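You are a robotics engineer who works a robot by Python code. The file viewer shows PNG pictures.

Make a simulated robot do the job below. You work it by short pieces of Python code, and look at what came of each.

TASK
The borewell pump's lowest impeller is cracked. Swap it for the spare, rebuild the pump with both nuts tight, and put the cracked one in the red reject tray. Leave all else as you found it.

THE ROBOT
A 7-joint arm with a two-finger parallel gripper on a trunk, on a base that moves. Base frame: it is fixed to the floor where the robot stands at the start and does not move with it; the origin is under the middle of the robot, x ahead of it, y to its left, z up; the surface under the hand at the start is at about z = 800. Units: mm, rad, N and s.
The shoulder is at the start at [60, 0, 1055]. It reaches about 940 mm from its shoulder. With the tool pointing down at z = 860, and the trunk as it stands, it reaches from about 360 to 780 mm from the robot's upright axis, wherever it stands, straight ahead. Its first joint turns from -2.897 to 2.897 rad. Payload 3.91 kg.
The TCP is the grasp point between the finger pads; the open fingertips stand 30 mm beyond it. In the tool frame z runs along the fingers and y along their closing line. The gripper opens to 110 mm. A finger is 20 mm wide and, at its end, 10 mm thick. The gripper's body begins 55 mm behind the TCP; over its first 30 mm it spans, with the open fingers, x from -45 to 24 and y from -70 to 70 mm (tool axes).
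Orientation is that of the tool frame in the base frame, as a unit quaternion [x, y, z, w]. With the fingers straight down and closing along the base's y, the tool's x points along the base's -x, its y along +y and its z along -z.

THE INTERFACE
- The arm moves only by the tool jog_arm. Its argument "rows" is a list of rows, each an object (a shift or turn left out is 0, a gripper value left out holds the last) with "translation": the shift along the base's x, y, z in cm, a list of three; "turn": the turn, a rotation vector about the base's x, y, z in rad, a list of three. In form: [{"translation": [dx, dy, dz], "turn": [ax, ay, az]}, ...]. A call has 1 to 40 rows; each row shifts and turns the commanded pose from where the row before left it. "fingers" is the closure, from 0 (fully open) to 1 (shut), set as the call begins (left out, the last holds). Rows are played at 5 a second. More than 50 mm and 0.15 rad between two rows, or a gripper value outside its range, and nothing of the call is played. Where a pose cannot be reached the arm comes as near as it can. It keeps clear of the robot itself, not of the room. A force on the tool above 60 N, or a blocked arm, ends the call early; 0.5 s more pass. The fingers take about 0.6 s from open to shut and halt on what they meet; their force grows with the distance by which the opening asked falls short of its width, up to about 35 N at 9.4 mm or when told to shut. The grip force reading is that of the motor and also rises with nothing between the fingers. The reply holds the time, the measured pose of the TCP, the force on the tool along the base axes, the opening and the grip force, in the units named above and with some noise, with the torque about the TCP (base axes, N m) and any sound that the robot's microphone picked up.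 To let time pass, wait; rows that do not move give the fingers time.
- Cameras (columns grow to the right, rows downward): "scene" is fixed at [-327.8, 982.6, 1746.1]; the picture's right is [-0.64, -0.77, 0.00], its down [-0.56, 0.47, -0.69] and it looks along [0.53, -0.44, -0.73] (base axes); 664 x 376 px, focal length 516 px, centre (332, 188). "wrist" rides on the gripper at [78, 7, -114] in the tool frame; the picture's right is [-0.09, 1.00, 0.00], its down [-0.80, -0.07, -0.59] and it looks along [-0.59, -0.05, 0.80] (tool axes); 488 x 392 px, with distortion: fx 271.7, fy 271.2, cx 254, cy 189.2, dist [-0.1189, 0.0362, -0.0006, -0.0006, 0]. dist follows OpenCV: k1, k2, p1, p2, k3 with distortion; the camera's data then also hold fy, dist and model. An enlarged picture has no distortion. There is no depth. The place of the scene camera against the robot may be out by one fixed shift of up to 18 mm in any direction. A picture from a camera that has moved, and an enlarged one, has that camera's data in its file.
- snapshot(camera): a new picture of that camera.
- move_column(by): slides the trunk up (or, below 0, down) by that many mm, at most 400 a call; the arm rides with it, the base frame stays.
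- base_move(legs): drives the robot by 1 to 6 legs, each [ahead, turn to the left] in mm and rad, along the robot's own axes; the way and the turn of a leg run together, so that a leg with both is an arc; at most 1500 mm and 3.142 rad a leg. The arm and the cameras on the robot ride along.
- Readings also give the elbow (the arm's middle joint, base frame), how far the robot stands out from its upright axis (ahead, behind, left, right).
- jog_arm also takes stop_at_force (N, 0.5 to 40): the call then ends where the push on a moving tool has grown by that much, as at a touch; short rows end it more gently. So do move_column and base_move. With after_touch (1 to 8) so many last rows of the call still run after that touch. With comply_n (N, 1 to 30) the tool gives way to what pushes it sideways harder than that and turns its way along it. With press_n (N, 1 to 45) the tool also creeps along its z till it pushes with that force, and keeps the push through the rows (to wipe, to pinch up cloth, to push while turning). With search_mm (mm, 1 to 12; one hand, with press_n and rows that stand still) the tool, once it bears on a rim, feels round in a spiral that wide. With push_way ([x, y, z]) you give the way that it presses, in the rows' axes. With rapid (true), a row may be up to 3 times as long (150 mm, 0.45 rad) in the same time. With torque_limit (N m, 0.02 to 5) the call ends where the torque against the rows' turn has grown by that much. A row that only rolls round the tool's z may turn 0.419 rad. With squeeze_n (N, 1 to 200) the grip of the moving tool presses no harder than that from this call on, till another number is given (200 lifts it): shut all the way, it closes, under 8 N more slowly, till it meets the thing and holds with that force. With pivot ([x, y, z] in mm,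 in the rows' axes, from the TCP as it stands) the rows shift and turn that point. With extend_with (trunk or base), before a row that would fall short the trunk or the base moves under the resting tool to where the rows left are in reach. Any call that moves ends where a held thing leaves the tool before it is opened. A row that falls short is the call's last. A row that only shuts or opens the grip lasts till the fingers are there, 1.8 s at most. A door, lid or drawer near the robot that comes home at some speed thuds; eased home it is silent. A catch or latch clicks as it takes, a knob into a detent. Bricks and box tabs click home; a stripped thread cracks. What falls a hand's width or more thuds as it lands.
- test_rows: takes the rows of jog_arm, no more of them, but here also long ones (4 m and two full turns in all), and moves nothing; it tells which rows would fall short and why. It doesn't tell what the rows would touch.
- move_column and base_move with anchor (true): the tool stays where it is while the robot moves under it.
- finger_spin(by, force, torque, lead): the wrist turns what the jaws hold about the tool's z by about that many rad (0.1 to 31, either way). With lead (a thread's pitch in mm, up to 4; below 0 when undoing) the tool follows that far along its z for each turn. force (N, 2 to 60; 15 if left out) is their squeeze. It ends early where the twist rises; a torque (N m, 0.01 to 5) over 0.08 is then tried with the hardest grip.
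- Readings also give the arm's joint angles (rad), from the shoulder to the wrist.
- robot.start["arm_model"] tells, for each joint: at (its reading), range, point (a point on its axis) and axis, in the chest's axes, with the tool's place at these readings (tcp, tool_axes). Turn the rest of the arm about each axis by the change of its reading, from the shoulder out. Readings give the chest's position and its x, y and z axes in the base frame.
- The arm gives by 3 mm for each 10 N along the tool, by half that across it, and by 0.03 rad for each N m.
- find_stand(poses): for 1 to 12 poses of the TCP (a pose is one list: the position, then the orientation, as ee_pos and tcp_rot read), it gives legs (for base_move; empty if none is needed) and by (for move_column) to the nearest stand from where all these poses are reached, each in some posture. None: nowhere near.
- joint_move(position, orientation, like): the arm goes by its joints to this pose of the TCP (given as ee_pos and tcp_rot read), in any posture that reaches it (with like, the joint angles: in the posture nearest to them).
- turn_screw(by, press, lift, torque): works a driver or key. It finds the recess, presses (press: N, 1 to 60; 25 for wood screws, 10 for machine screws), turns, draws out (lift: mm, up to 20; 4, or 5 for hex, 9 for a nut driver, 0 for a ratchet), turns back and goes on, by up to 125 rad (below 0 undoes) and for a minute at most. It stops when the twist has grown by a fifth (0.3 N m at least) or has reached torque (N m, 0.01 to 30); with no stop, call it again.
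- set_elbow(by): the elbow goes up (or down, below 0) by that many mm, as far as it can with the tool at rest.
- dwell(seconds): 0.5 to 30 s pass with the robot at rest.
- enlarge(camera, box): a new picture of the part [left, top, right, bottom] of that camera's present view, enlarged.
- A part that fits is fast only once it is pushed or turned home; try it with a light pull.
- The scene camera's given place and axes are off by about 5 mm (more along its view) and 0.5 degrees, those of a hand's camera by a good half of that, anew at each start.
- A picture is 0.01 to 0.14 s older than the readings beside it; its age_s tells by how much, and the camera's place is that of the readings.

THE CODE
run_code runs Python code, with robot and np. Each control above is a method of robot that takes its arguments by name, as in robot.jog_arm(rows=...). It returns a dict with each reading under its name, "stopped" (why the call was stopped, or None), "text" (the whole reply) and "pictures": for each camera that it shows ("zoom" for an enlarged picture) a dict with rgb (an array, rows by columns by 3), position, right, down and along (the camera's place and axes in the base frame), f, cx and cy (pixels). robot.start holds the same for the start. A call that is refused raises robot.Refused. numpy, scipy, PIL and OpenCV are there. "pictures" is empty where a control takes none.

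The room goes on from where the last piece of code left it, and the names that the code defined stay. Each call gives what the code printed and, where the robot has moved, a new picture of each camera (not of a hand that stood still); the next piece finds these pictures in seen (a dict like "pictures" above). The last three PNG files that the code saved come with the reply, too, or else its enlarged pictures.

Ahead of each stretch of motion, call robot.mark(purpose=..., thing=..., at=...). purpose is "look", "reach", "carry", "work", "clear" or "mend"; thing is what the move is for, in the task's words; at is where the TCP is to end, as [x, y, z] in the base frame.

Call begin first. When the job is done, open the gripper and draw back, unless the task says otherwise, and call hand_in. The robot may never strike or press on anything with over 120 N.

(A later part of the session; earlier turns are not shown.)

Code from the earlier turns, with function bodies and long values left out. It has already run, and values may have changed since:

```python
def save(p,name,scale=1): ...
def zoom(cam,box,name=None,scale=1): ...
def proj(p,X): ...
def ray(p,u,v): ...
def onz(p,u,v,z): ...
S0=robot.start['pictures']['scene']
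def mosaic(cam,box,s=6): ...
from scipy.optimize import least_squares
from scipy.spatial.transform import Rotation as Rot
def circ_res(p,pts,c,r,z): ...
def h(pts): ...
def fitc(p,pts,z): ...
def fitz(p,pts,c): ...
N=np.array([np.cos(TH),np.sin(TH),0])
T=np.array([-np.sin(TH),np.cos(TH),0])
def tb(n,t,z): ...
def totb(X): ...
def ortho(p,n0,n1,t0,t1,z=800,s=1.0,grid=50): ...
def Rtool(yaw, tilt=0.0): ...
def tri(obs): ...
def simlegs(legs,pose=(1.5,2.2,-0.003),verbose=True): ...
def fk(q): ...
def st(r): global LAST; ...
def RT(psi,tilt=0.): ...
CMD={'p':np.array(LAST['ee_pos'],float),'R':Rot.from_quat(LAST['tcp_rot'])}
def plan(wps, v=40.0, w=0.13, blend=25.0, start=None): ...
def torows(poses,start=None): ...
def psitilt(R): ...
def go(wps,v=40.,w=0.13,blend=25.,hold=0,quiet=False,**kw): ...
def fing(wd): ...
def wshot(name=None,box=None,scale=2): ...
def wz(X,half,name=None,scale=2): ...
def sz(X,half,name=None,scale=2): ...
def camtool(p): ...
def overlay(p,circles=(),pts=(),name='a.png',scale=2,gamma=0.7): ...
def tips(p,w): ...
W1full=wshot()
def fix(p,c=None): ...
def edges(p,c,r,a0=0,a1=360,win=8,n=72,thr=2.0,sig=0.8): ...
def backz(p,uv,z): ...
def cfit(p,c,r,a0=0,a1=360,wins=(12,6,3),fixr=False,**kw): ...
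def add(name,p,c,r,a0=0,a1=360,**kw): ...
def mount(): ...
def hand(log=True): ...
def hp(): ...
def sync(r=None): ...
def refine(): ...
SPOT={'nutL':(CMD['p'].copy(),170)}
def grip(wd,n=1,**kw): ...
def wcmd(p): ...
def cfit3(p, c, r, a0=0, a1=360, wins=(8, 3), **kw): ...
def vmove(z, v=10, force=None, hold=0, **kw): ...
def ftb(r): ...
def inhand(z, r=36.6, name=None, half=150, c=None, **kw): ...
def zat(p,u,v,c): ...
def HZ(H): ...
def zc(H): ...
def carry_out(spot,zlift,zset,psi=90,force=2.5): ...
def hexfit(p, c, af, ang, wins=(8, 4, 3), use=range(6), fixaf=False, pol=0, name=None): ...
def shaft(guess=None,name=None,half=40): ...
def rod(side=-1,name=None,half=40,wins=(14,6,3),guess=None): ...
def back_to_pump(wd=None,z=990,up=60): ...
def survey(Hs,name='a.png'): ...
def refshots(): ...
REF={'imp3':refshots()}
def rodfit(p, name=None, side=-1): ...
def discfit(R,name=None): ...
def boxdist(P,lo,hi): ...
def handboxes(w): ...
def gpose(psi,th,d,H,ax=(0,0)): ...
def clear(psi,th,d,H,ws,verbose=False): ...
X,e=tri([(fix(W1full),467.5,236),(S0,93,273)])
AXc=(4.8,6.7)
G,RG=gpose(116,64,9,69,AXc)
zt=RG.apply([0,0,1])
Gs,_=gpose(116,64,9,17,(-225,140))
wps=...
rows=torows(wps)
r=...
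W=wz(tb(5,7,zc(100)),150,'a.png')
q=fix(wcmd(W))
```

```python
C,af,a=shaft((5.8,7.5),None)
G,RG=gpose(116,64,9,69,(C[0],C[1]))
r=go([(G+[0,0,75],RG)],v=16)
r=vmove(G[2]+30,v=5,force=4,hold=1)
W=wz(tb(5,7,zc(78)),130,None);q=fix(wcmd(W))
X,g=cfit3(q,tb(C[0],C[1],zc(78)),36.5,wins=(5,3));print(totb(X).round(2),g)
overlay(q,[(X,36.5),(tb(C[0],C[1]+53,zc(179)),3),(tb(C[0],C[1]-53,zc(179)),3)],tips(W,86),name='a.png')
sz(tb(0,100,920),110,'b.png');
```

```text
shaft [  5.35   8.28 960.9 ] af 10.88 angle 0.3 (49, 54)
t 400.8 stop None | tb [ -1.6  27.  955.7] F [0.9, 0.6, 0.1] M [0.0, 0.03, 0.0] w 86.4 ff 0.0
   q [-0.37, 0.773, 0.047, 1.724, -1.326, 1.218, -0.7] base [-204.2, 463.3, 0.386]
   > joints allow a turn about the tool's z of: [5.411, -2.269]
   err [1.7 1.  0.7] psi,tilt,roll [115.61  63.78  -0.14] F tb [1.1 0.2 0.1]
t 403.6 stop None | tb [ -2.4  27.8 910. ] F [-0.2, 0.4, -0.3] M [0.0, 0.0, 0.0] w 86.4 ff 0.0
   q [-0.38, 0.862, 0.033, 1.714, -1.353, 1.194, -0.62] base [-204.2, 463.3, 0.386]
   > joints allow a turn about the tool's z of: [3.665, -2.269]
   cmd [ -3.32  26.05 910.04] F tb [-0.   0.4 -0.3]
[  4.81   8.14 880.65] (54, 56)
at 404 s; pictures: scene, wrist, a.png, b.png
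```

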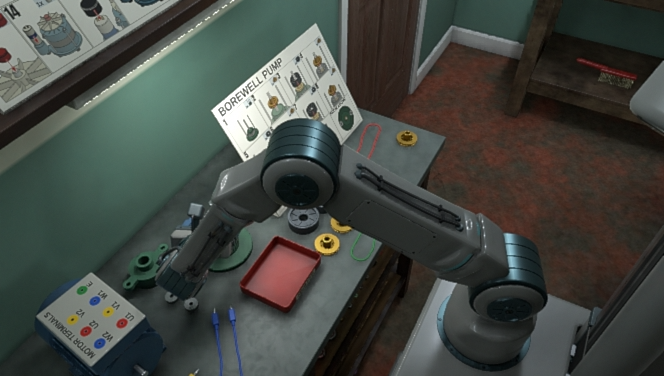

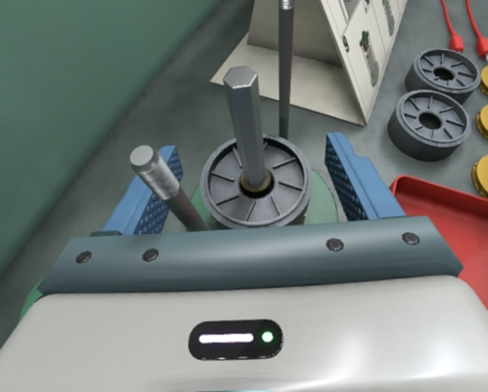

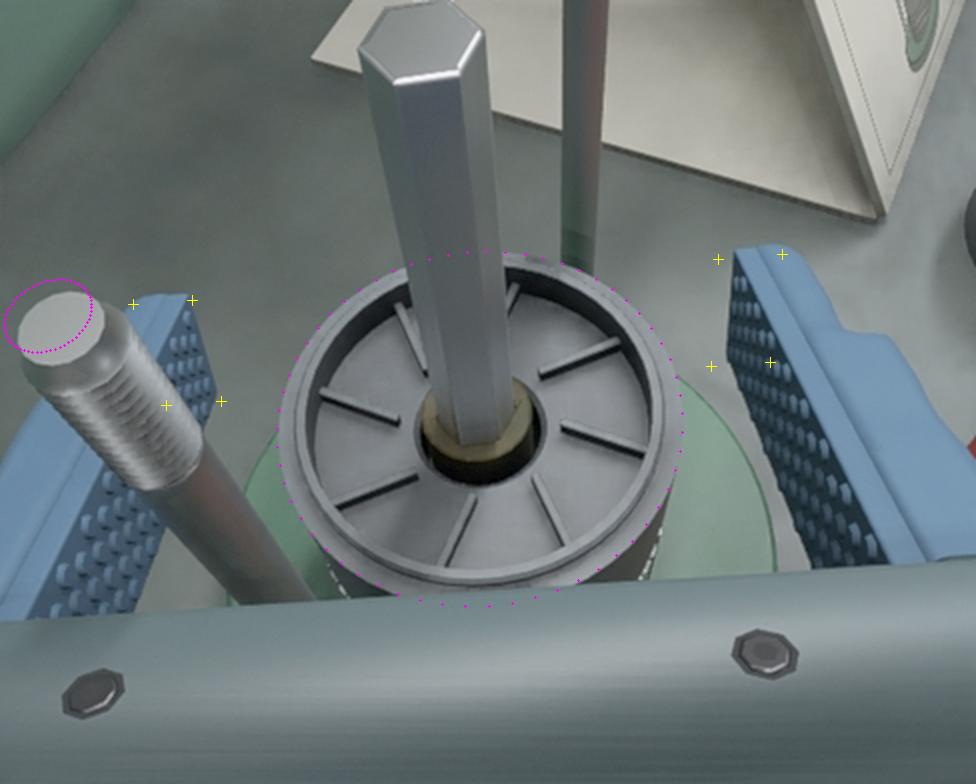

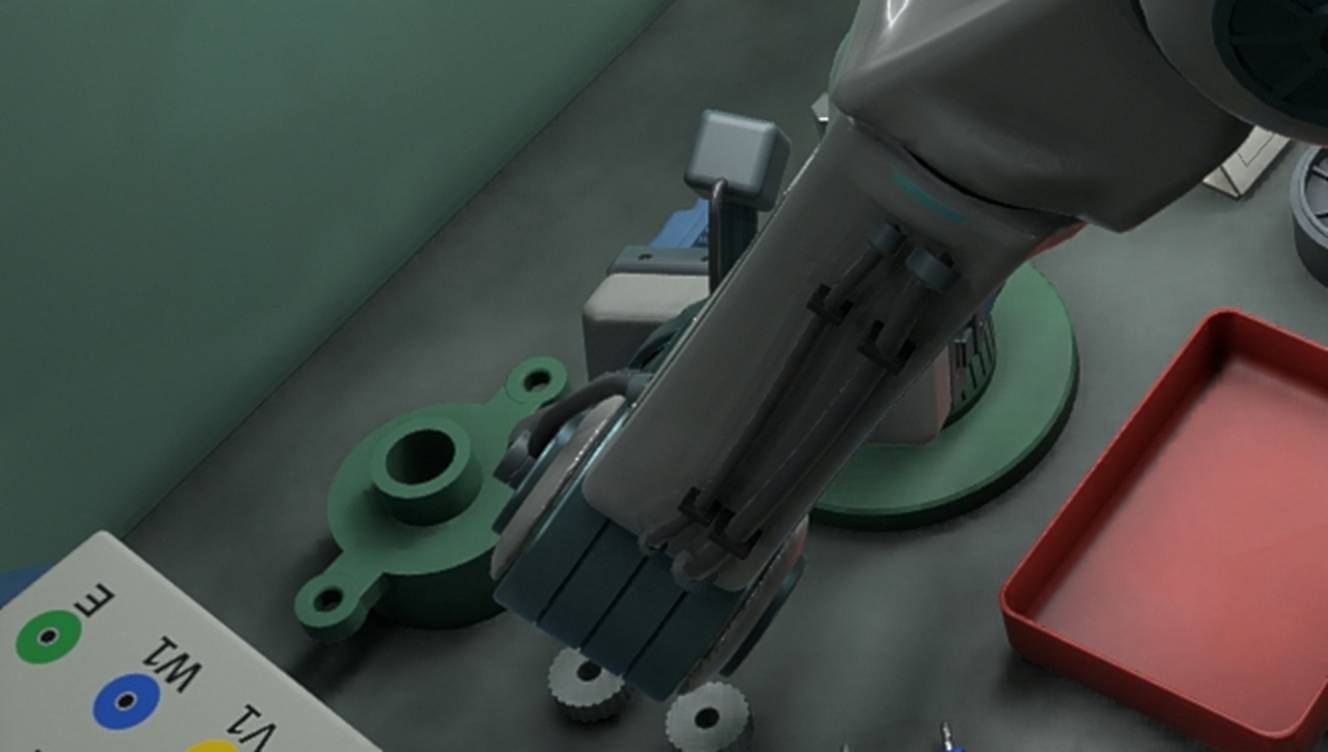

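```python
Xb=totb(X)
G,RG=gpose(116,64,9,70,(Xb[0],Xb[1]))
r=go([(G,RG)],v=6,stop_at_force=5)
assert not r['stopped']
robot.mark(purpose='carry',thing='lowest bowl',at=Gs.tolist())
r=grip(0,3);print(ftb(r))
def bowl1_inhand(name=None,lift=0):
    c=CMD['p']+B1OFF
    q=fix(wcmd(wz(c,120)));X,g=cfit3(q,c,36.5,wins=(5,3));d=X-CMD['p'];print('   bowl from TCP',np.round([d@N,d@T,d[2]],2),g)
    if name: overlay(q,[(X,36.5)],name=name)
    return d
B1OFF=X-G
B1OFF=bowl1_inhand('a.png');G1=G.copy();REF['bowl1_seat']=wcmd(wshot())
r=vmove(G[2]+10,v=3,hold=2)
d=bowl1_inhand('b.png')
```

```text
t 405.5 stop None | tb [ -2.4  26.3 880.4] F [-0.4, 0.4, 0.3] M [-0.01, 0.01, 0.0] w 86.4 ff 0.0
   q [-0.374, 0.925, 0.042, 1.698, -1.379, 1.19, -0.569] base [-204.2, 463.3, 0.386]
   > joints allow a turn about the tool's z of: [5.236, -2.443]
   err [ 1.4  0.4 -0.6] psi,tilt,roll [115.61  63.78  -0.14] F tb [-0.2  0.5  0.3]
t 406.5 stop None | tb [ -2.5  26.2 880.1] F [-0.2, -1.6, -0.6] M [-0.05, -0.02, -0.01] w 71.8 ff 34.9
   q [-0.374, 0.925, 0.042, 1.702, -1.384, 1.187, -0.567] base [-204.2, 463.3, 0.386]
   > mean force: [-0.29, -0.33, 0.18]
   > joints allow a turn about the tool's z of: [5.236, -2.443]
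[-0.4 -0.2  0.2]
   bowl from TCP [  8.71 -17.16   0.27] (62, 64)
t 408.0 stop None | tb [ -3.4  26.7 890.5] F [0.3, 0.2, -1.0] M [0.01, 0.0, -0.01] w 71.8 ff 35.0
   q [-0.374, 0.899, 0.042, 1.714, -1.377, 1.189, -0.581] base [-204.2, 463.3, 0.386]
   > mean force: [0.3, -0.23, -0.4]
   > joints allow a turn about the tool's z of: [3.665, -2.443]
   cmd [ -3.86  25.91 891.04] F tb [ 0.2 -0.3 -0.4]
   bowl from TCP [  8.71 -17.15   0.25] (63, 63)
at 408 s; pictures: scene, wrist, a.png, b.png
```

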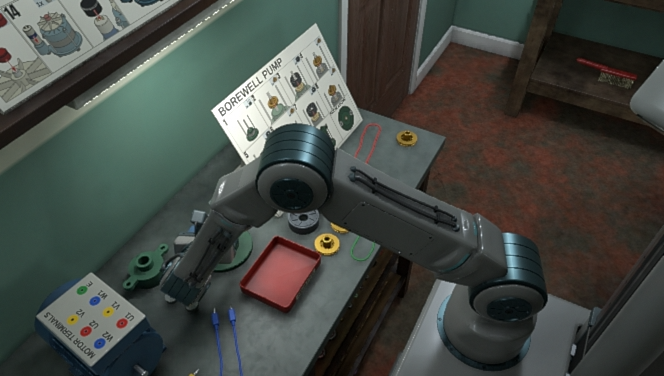

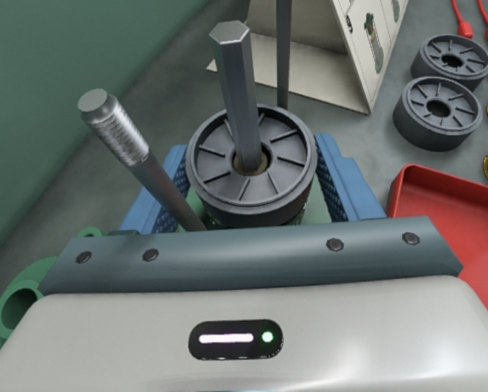

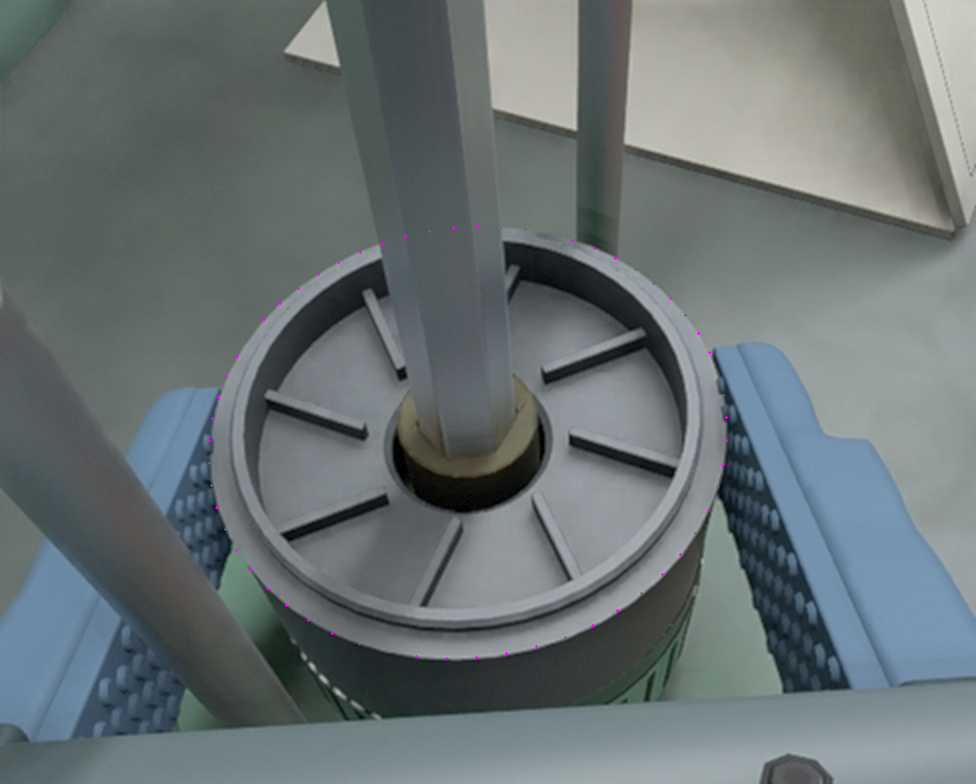

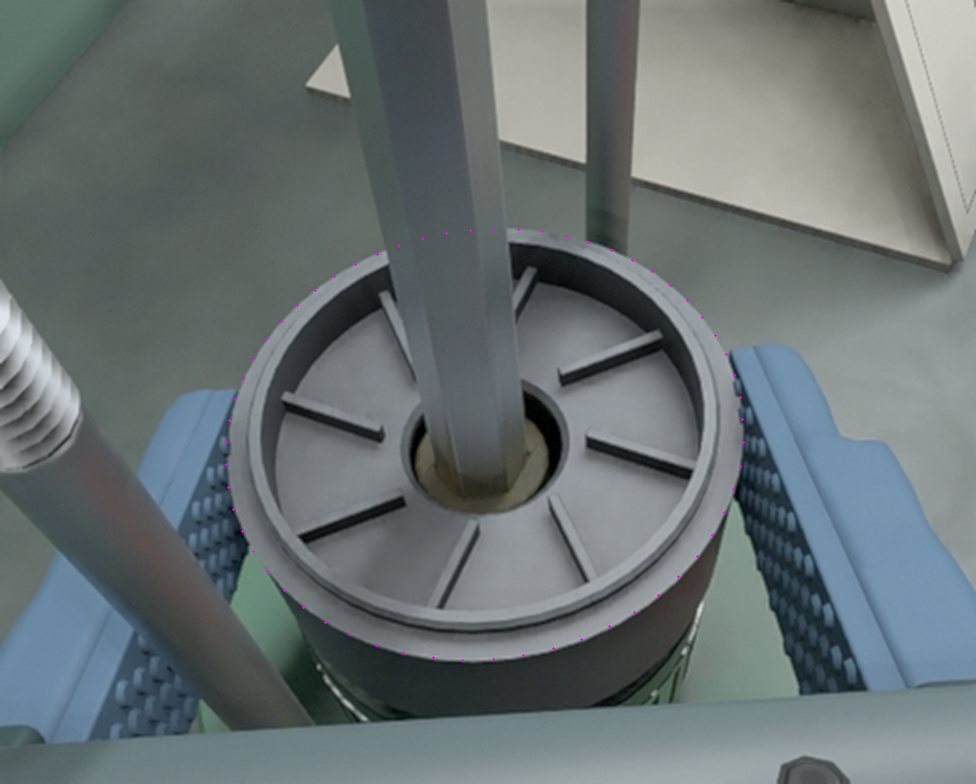

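```python
REF['bowl1_10']=wcmd(wshot())
Gs=G1+(tb(-225,140,0)-tb(Xb[0],Xb[1],0))-[0,0,52]
robot.mark(purpose='carry',thing='lowest bowl',at=Gs.tolist())
r=go([(G1+[0,0,140],RG),(Gs+[0,0,150],RG),(Gs+[0,0,9],RG)],v=28,blend=12,hold=1)
d=bowl1_inhand()
r=vmove(Gs[2]-4,v=2,force=2.5)
d=bowl1_inhand('a.png')
```

```text
t 412.6 stop None | tb [-234.5  157.7  834.8] F [-0.8, 0.1, -0.8] M [0.01, 0.01, -0.01] w 71.8 ff 35.1
   q [-0.756, 0.923, 0.199, 2.028, -1.11, 1.349, -0.12] base [-204.2, 463.3, 0.386]
   > joints allow a turn about the tool's z of: [4.887, -2.967]
   err [-0.8 -0.  -3.2] psi,tilt,roll [116.1   64.11  -0.16] F tb [-0.7  0.4 -0.8]
   bowl from TCP [  8.66 -17.14   0.33] (68, 71)
t 414.4 stop stopped in row 7: the force on the tool changed by as much as was asked; the commanded pose now lies on the row's line, as far along as the tool got | tb [-233.6  157.5  828.4] F [0.5, -0.2, 0.8] M [0.03, 0.02, 0.02] w 71.8 ff 35.3
   q [-0.759, 0.942, 0.197, 2.021, -1.114, 1.344, -0.112] base [-204.2, 463.3, 0.386]
   > joints allow a turn about the tool's z of: [4.887, -2.967]
   > stopped in row 7: the force on the tool changed by as much as was asked; the commanded pose now lies on the row's line, as far along as the tool got
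   cmd [-233.67  157.77  827.77] F tb [ 0.4 -0.4  0.8]
   bowl from TCP [  8.68 -17.03   0.31] (69, 71)
at 414 s; pictures: scene, wrist, a.png
```

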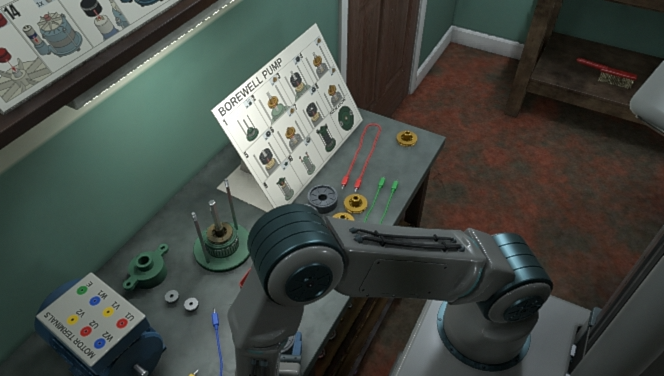

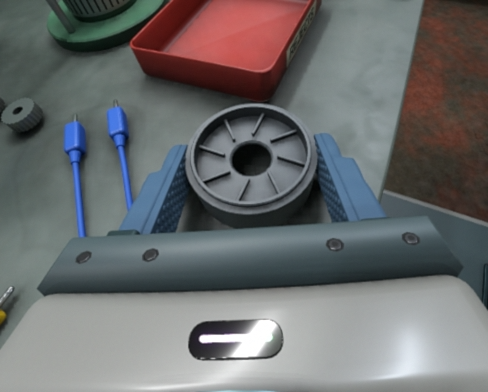

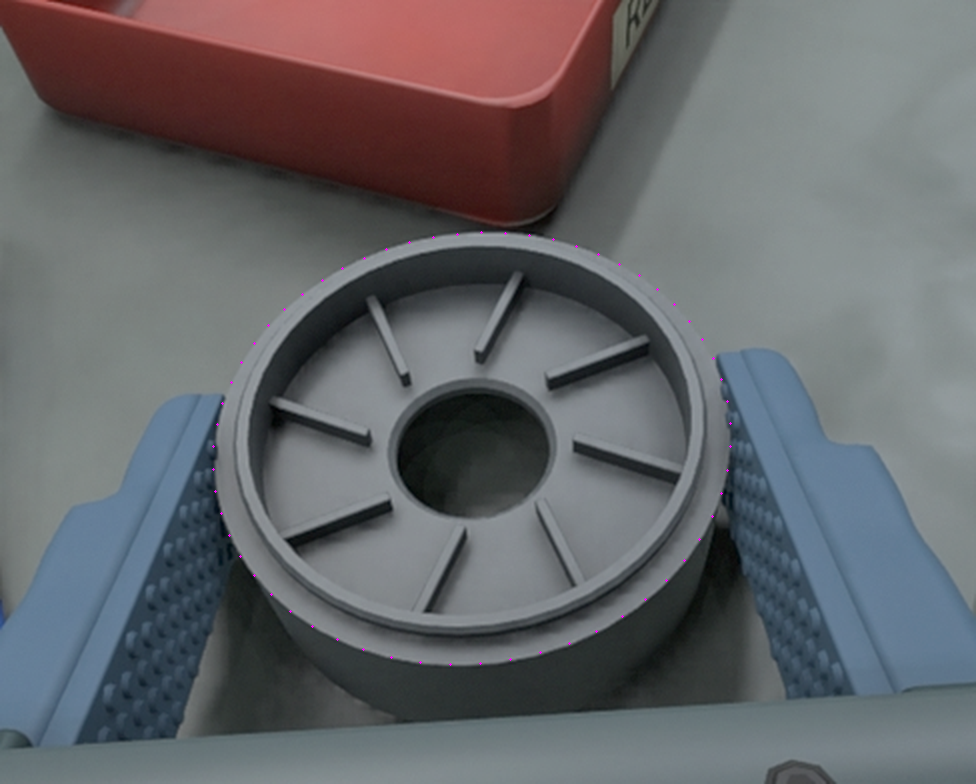

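```python
SPOT['bowl1']=(CMD['p'].copy(),CMD['R'])
sz(tb(0,0,865),32,'a.png')
for ps in(160,165,170,175): print(ps,clear(ps,34,6,75,(19,34)))
GH,RH=gpose(168,34,6,75,(5,7.5))
SP=(-219+6,-543+7)
GS,RS=gpose(84,34,6,23,SP)
GT,RTr=gpose(140,34,6,26,(-145,6))
wps=[(CMD['p']+[0,0,70],CMD['R']),(GH+[0,0,60]-70*N,RH),(GH,RH),(GH+[0,0,120],RH),(GT+[0,0,100],RTr),(GT,RTr),(GT+[0,0,100],RTr),(GS+[0,0,100],RS),(GS,RS)]
print(robot.test_rows(rows=torows(wps))['text'])
def ik(X,R,q0,w=None):
    cp=np.array(LAST['chest position']);A=np.array(LAST['chest axes'])
    Xl=A@(X-cp);Rl=A@R.as_matrix()
    def f(q):
        p,M,_=fk(q);return np.r_[(p-Xl)/100,Rot.from_matrix(M@Rl.T).as_rotvec(),0.01*(q-q0)]
    return least_squares(f,q0).x
q=np.array(LAST['joint angles'])
for X_,R_ in wps: q=ik(X_,R_,q);print(q.round(2))
```

```text
160 [('body/rodL', np.float64(2.6)), ('fing-1/rodL', np.float64(11.6)), ('body/shaft', np.float64(17.8))]
165 [('body/rodL', np.float64(6.9)), ('fing-1/rodL', np.float64(13.0)), ('fing1/rodR', np.float64(17.5))]
170 [('body/rodL', np.float64(11.5)), ('fing-1/rodL', np.float64(14.0)), ('fing1/rodR', np.float64(16.0))]
175 [('fing-1/rodL', np.float64(14.6)), ('fing1/rodR', np.float64(15.1)), ('body/rodL', np.float64(16.0))]
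every row is in reach
[-0.74  0.77  0.22  2.08 -1.07  1.4  -0.22]
[-0.13  0.34  0.02  2.23 -1.56  0.21 -1.28]
[-0.07  0.59  0.06  2.02 -1.77  0.22 -1.1 ]
[ 0.31  0.41  0.52  1.96 -1.05  0.45 -1.91]
[ 0.11  0.33  0.48  2.36 -1.39  0.66 -0.88]
[ 0.08  0.63  0.45  2.37 -1.81  0.76 -0.44]
[ 0.18  0.34  0.56  2.36 -1.4   0.69 -0.87]
[ 1.02  0.67  0.28  1.71 -1.12  0.69 -1.41]
[ 0.94  0.84  0.17  1.72 -1.34  0.57 -1.14]
at 414 s; pictures: scene, wrist, a.png
```

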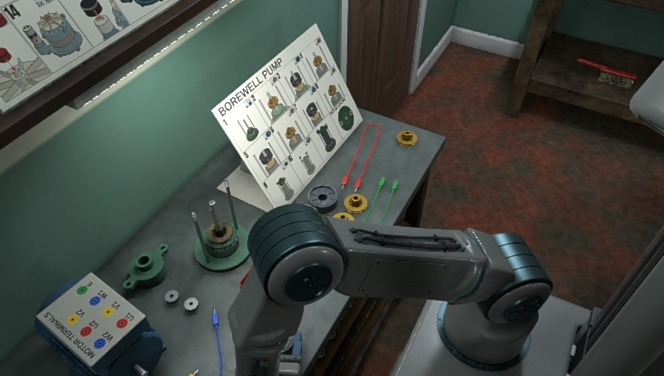

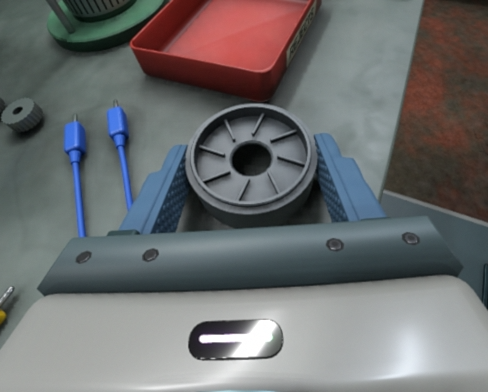

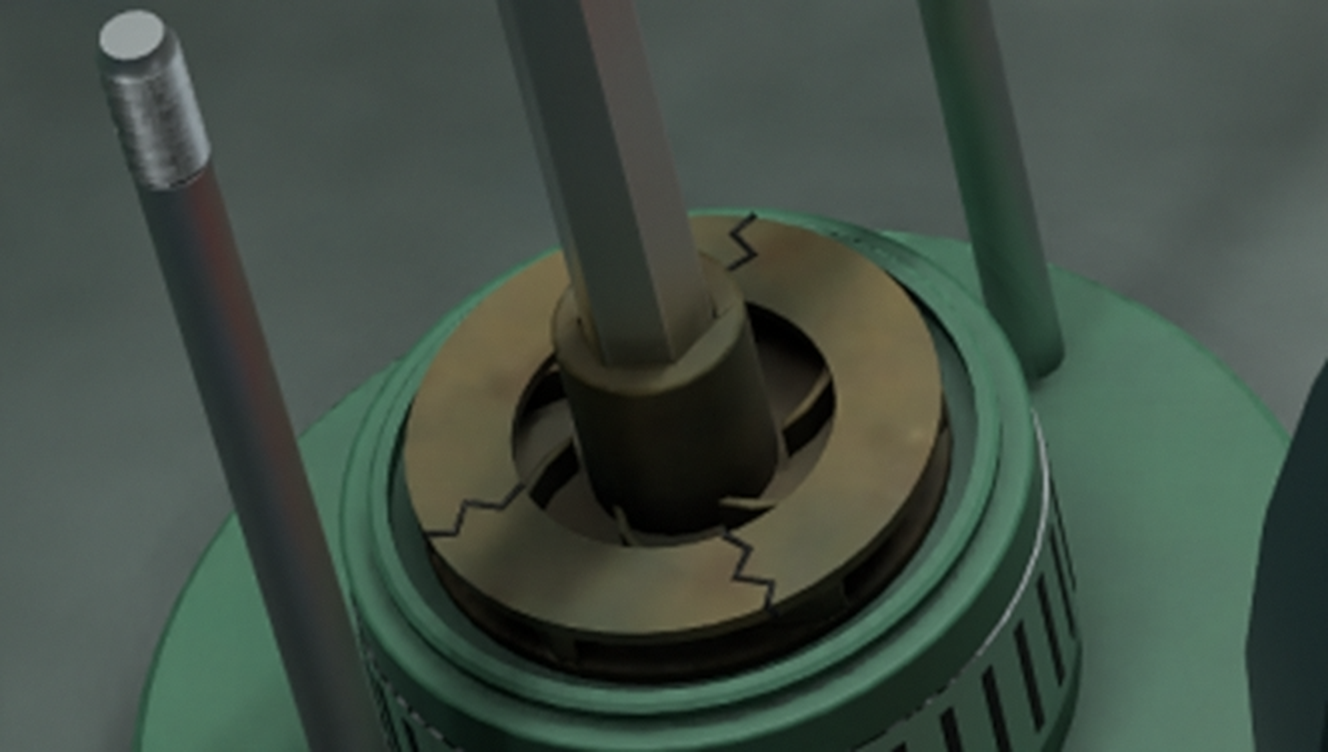

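```python
for ps,th in((158,42),(155,45),(150,48),(152,44)):
    print(ps,th,clear(ps,th,6,76,(19,32)))
    q=np.array(LAST['joint angles'])
    for H in(196,160,120,76):
        X_,R_=gpose(ps,th,6,H,(5,7.5));q=ik(X_,R_,q);print('   ',q.round(2))
```

```text
158 42 [('body/rodL', np.float64(11.6)), ('fing-1/rodL', np.float64(11.9)), ('tip-1/rodL', np.float64(19.0))]
    [-0.1   0.37  0.11  2.01 -1.34  0.43 -1.38]
    [-0.12  0.44  0.08  2.04 -1.54  0.41 -1.16]
    [-0.11  0.52  0.1   2.06 -1.77  0.43 -0.92]
    [-0.07  0.62  0.14  2.06 -1.97  0.49 -0.72]
155 45 [('fing-1/rodL', np.float64(10.8)), ('body/rodL', np.float64(13.0)), ('tip-1/rodL', np.float64(18.1))]
    [-0.19  0.38  0.03  2.03 -1.45  0.47 -1.21]
    [-0.2   0.45  0.02  2.05 -1.63  0.46 -1.  ]
    [-0.18  0.53  0.04  2.07 -1.82  0.49 -0.79]
    [-0.15  0.64  0.08  2.07 -1.99  0.54 -0.61]
150 48 [('fing-1/rodL', np.float64(8.7)), ('body/rodL', np.float64(12.7)), ('tip-1/rodL', np.float64(17.0))]
    [-0.25  0.41  0.01  2.02 -1.49  0.56 -1.07]
    [-0.26  0.47 -0.    2.04 -1.63  0.56 -0.9 ]
    [-0.25  0.56  0.01  2.06 -1.78  0.57 -0.72]
    [-0.24  0.66  0.02  2.05 -1.93  0.61 -0.56]
152 44 [('body/rodL', np.float64(9.2)), ('fing-1/rodL', np.float64(9.6)), ('tip-1/rodL', np.float64(17.4))]
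    [-0.17  0.39  0.08  2.   -1.36  0.52 -1.25]
    [-0.19  0.46  0.05  2.02 -1.52  0.5  -1.07]
    [-0.19  0.54  0.05  2.04 -1.7   0.51 -0.87]
    [-0.17  0.64  0.07  2.04 -1.87  0.54 -0.68]
at 414 s; pictures: none, as the robot has not moved
```

```python
robot.mark(purpose='clear',thing='lowest bowl',at=(CMD['p']+[0,0,60]).tolist())
grip(86)
GH,RH=gpose(152,45,6,76.5,(5,7.5))
hdir=RH.apply([0,0,1]);hdir[2]=0;hdir/=np.linalg.norm(hdir)
robot.mark(purpose='reach',thing='cracked impeller',at=GH.tolist())
r=go([(CMD['p']+[0,0,80],CMD['R']),(GH+[0,0,50]-75*hdir,RH)],v=34,w=0.1,blend=25,hold=1)
W=wz(tb(5,7,zc(70)),110,None);q=fix(wcmd(W))
X,g=cfit3(q,tb(5,7,zc(62)),28,wins=(10,4,3));print(totb(X).round(2),g)
overlay(q,[(X,28),(tb(5,7.5,zc(52)),36.5)],name='a.png')
```

```text
t 415.1 stop None | tb [-233.7  157.7  828.3] F [-0.5, 0.2, -0.4] M [-0.03, -0.06, 0.01] w 85.8 ff 0.0
   q [-0.759, 0.942, 0.197, 2.021, -1.114, 1.344, -0.112] base [-204.2, 463.3, 0.386]
   > mean force: [-0.14, 0.21, 0.21]
   > joints allow a turn about the tool's z of: [4.887, -2.967]
t 417.6 stop None | tb [-74.4  49.6 947.2] F [0.1, 0.4, -0.2] M [0.03, -0.01, 0.02] w 85.8 ff 0.0
   q [-0.276, 0.443, 0.098, 2.215, -1.71, 0.613, -0.735] base [-204.2, 463.3, 0.386]
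   > joints allow a turn about the tool's z of: [3.665, -2.269]
   err [ 2.5 -1.4  1.6] psi,tilt,roll [152.08  44.88  -0.35] F tb [ 0.2  0.3 -0.2]
[  4.92   8.89 863.21] (55, 64)
at 418 s; pictures: scene, wrist, a.png
```

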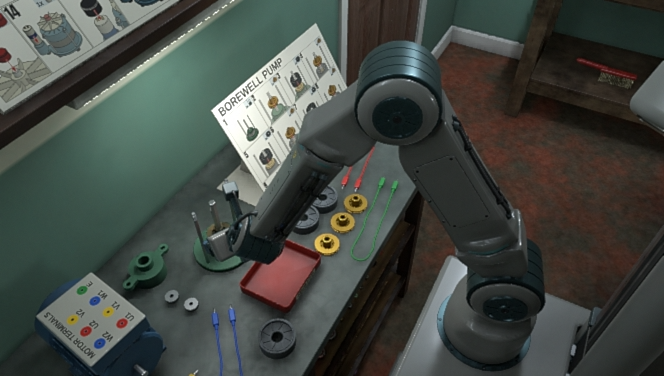

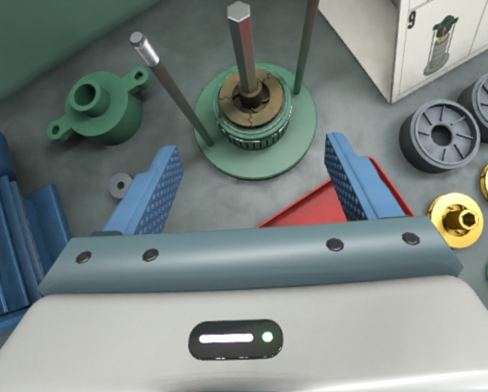

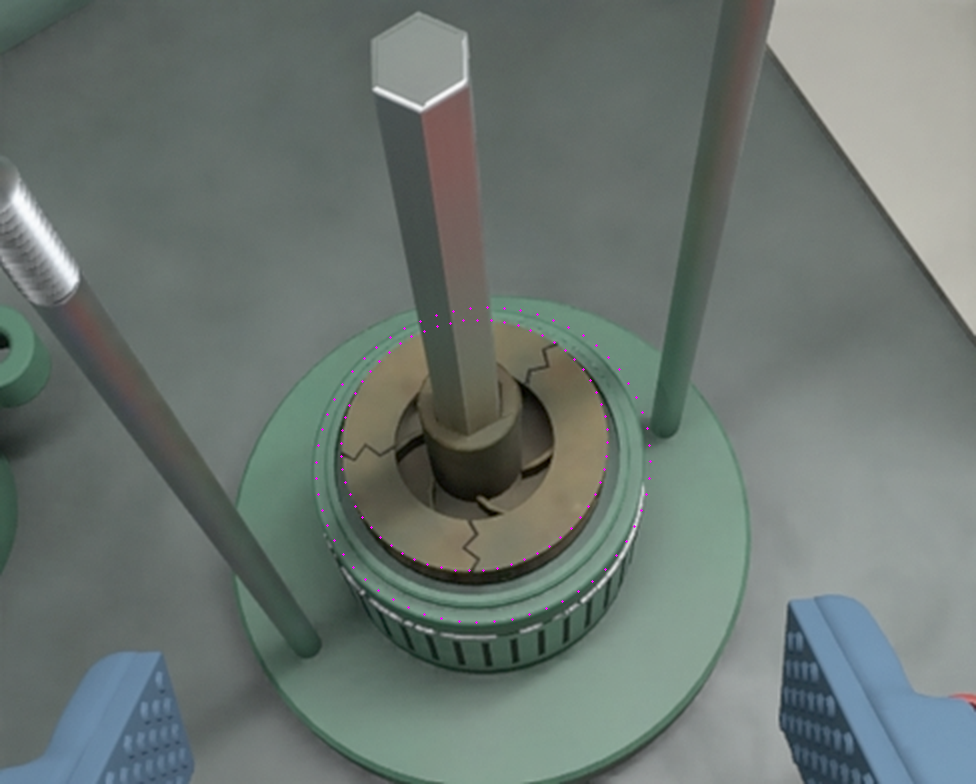

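```python
Xc=totb(X)
GH,RH=gpose(152,45,6,76.5,(Xc[0],Xc[1]))
r=go([(GH+[0,0,10],RH)],v=14,fingers=fing(32),hold=1)
def disc_tilt(c,name=None,half=85,wins=(7,4,3)):
    q=fix(wcmd(wz(c,half)));X,g=cfit3(q,c,28,wins=wins);d=X-CMD['p'];print('   disc',totb(X).round(2),'from TCP',np.round([d@N,d@T,d[2]],2),g)
    if name: overlay(q,[(X,28)],name=name)
    return X
X=disc_tilt(tb(Xc[0],Xc[1],zc(62)),'a.png')
```

```text
t 419.4 stop None | tb [ -9.3  16.2 907.4] F [-0.3, -0.8, 0.7] M [0.0, 0.02, 0.02] w 32.6 ff 0.1
   q [-0.195, 0.614, 0.049, 2.053, -1.862, 0.545, -0.681] base [-204.2, 463.3, 0.386]
   > joints allow a turn about the tool's z of: [3.84, -3.491]
   err [ 1.3 -1.   1.8] psi,tilt,roll [152.11  45.12   0.  ] F tb [-0.6 -0.6  0.7]
   disc [  5.37   7.67 864.21] from TCP [ 16.06  -9.52 -41.37] (34, 44)
at 419 s; pictures: scene, wrist, a.png
```

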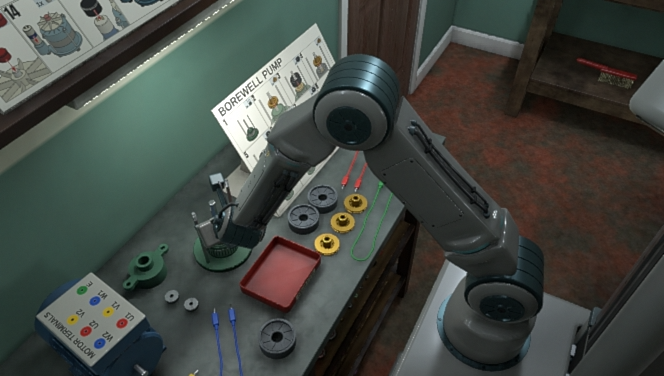

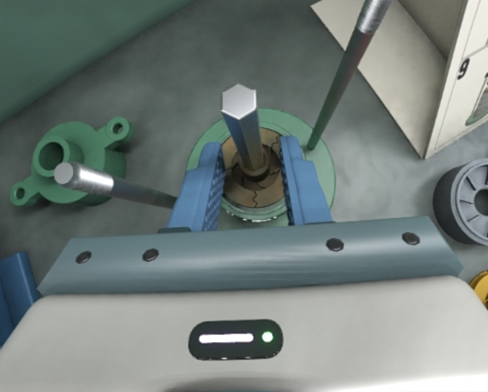

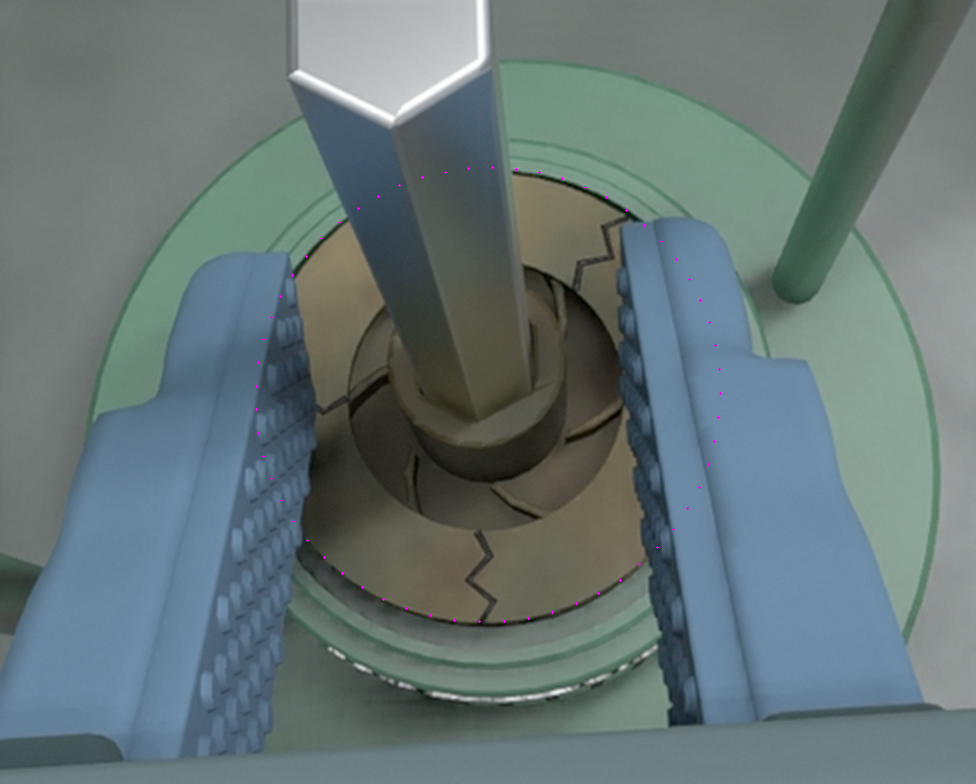

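```python
C,af,a=shaft((5.2,8.2),'c.png')
Xc=totb(X);ax=((Xc[0]+C[0])/2,(Xc[1]+C[1])/2);print(ax)
GH,RH=gpose(152,45,6,76.5,ax)
r=go([(GH,RH)],v=4,stop_at_force=5)
assert not r['stopped']
robot.mark(purpose='carry',thing='cracked impeller',at=GT.tolist())
r=grip(0,3);print(ftb(r))
X=disc_tilt(tb(*ax,zc(62)),'a.png');DOFF=X-CMD['p']
r=vmove(GH[2]+8,v=3,hold=2)
X=disc_tilt(CMD['p']+DOFF,'b.png')
```

```text
shaft [  4.6    8.32 960.9 ] af 10.78 angle 0.2 (54, 54)
(np.float64(4.988544468518359), np.float64(7.9941776712073445))
t 420.8 stop None | tb [-11.   18.5 896.8] F [0.5, -0.2, 1.2] M [-0.02, -0.01, -0.01] w 32.6 ff 0.0
   q [-0.192, 0.637, 0.054, 2.056, -1.904, 0.555, -0.635] base [-204.2, 463.3, 0.386]
   > joints allow a turn about the tool's z of: [3.84, -3.665]
   err [-0.4  2.2  1.2] psi,tilt,roll [1.5215e+02 4.5110e+01 1.0000e-01] F tb [ 0.4 -0.4  1.2]
t 421.8 stop None | tb [-10.9  18.4 896.6] F [-0.5, -0.4, -0.3] M [0.04, 0.0, 0.0] w 18.7 ff 35.0
   q [-0.192, 0.637, 0.054, 2.054, -1.904, 0.557, -0.634] base [-204.2, 463.3, 0.386]
   > mean force: [-0.31, -0.51, 0.03]
   > joints allow a turn about the tool's z of: [3.84, -3.665]
[-0.5 -0.4  0. ]
   disc [  4.52   7.66 869.74] from TCP [ 15.14  -8.63 -25.83] (31, 34)
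t 423.3 stop None | tb [-11.2  17.  904.1] F [-0.6, -0.2, -0.2] M [0.0, 0.0, -0.01] w 18.7 ff 35.4
   q [-0.195, 0.616, 0.051, 2.056, -1.871, 0.546, -0.672] base [-204.2, 463.3, 0.386]
   > mean force: [-0.64, -0.62, -1.11]
   > joints allow a turn about the tool's z of: [3.84, -3.491]
   cmd [-10.62  16.29 903.58] F tb [-0.8 -0.3 -1.1]
   disc [  5.04   8.74 877.83] from TCP [ 15.66  -7.55 -25.75] (28, 39)
at 423 s; pictures: scene, wrist, c.png, a.png, b.png
```

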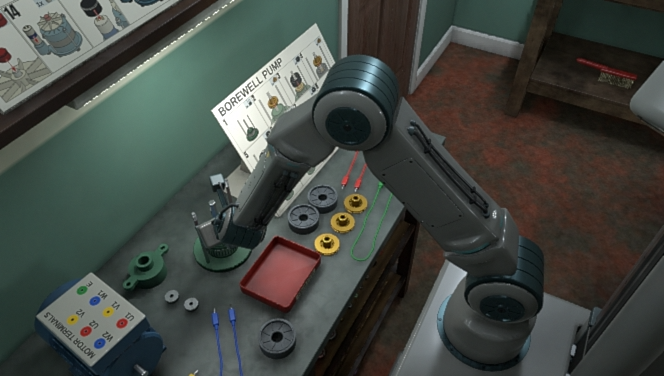

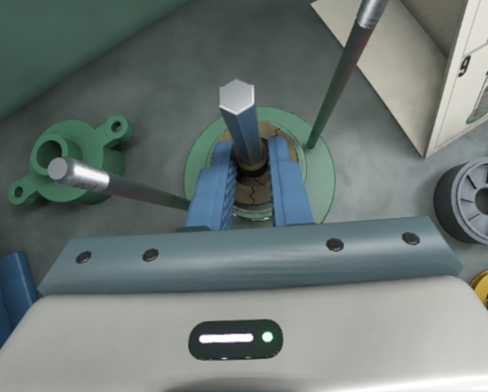

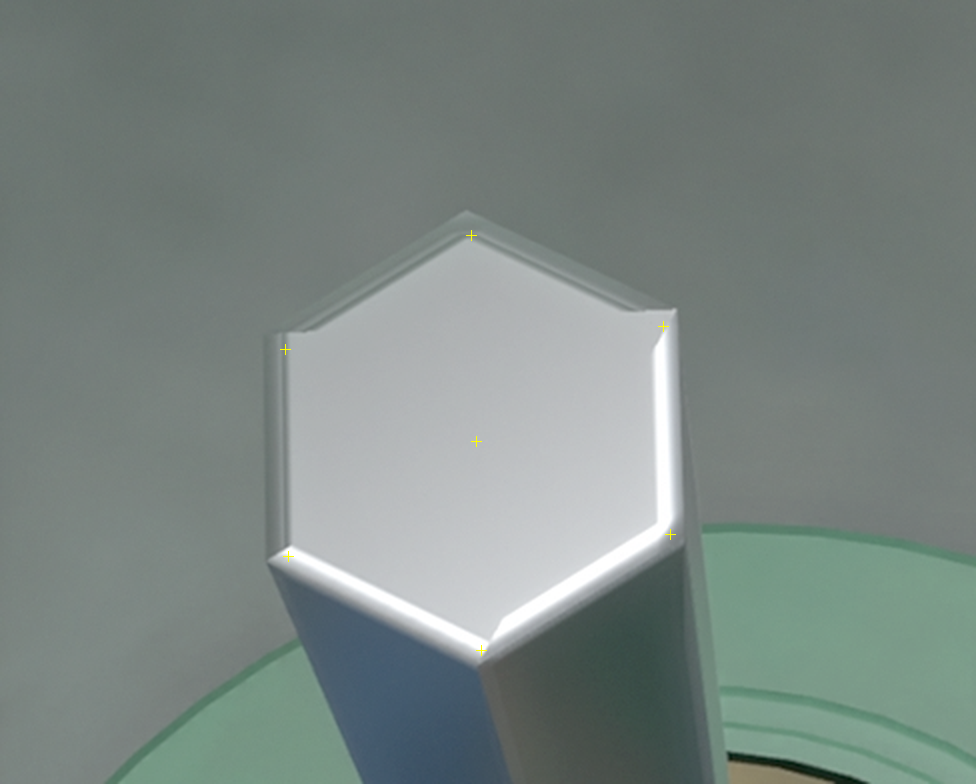

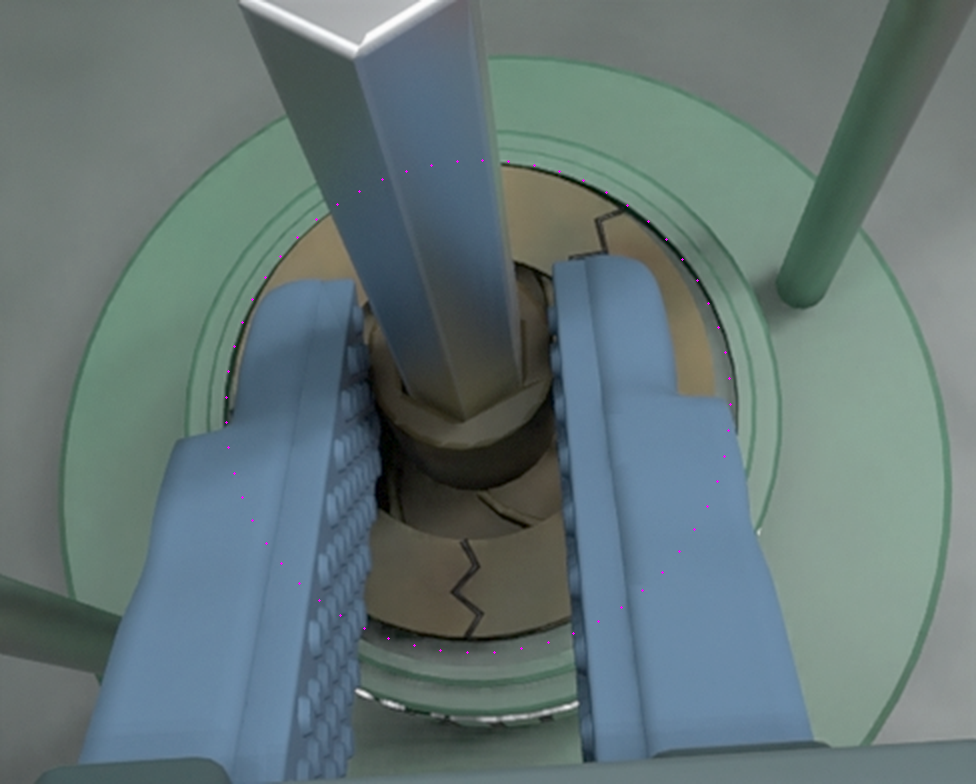

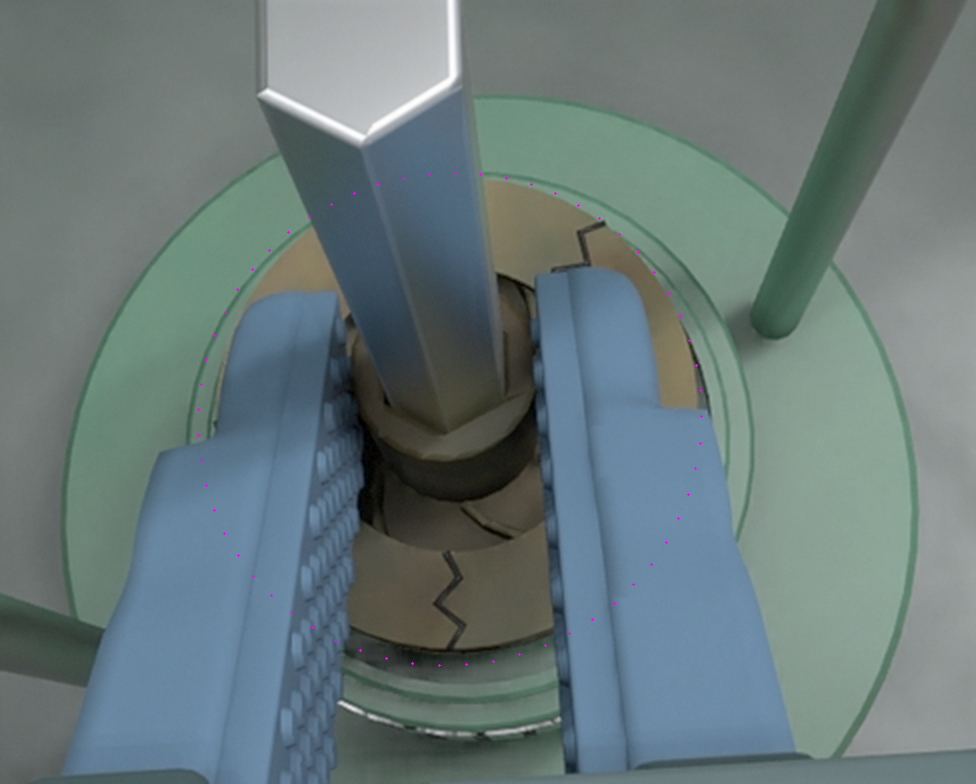

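```python
GH1=GH.copy()
r=vmove(GH[2]+104,v=9,hold=2)
def refshots_t():
    return dict(full=wcmd(wshot()),hub=wcmd(wshot(None,[210,125,292,191])),disc=wcmd(wshot(None,[190,112,310,209])),cmd=CMD['p'].copy(),
        rodR=wcmd(wz(tb(5,-45,zc(179)),40)),rodL=wcmd(wz(tb(5,61,zc(179)),40)))
R1=REF['imp1']=refshots_t()
save(R1['hub'],'a.png',2);save(R1['disc'],'b.png',2)
print(rodfit(R1['rodR'],'c.png'),rodfit(R1['rodL'],side=1))
```

```text
t 426.4 stop None | tb [ -10.7   15.9 1000.8] F [-0.3, 0.8, 0.4] M [0.0, 0.06, -0.01] w 18.7 ff 34.8
   q [-0.182, 0.419, 0.061, 2.026, -1.478, 0.518, -1.119] base [-204.2, 463.3, 0.386]
   > mean force: [-1.71, 0.84, -0.16]
   > joints allow a turn about the tool's z of: [6.283, -1.92]
   cmd [-10.62  16.29 999.58] F tb [-1.3  1.4 -0.2]
(array([  6.25603009, -44.6243523 , 980.4       ]), np.float64(2.9757927695378377), (72, 72)) (array([  6.02604747,  60.72037172, 980.4       ]), np.float64(2.9561821692829056), (72, 72))
at 426 s; pictures: scene, wrist, a.png, b.png, c.png
```

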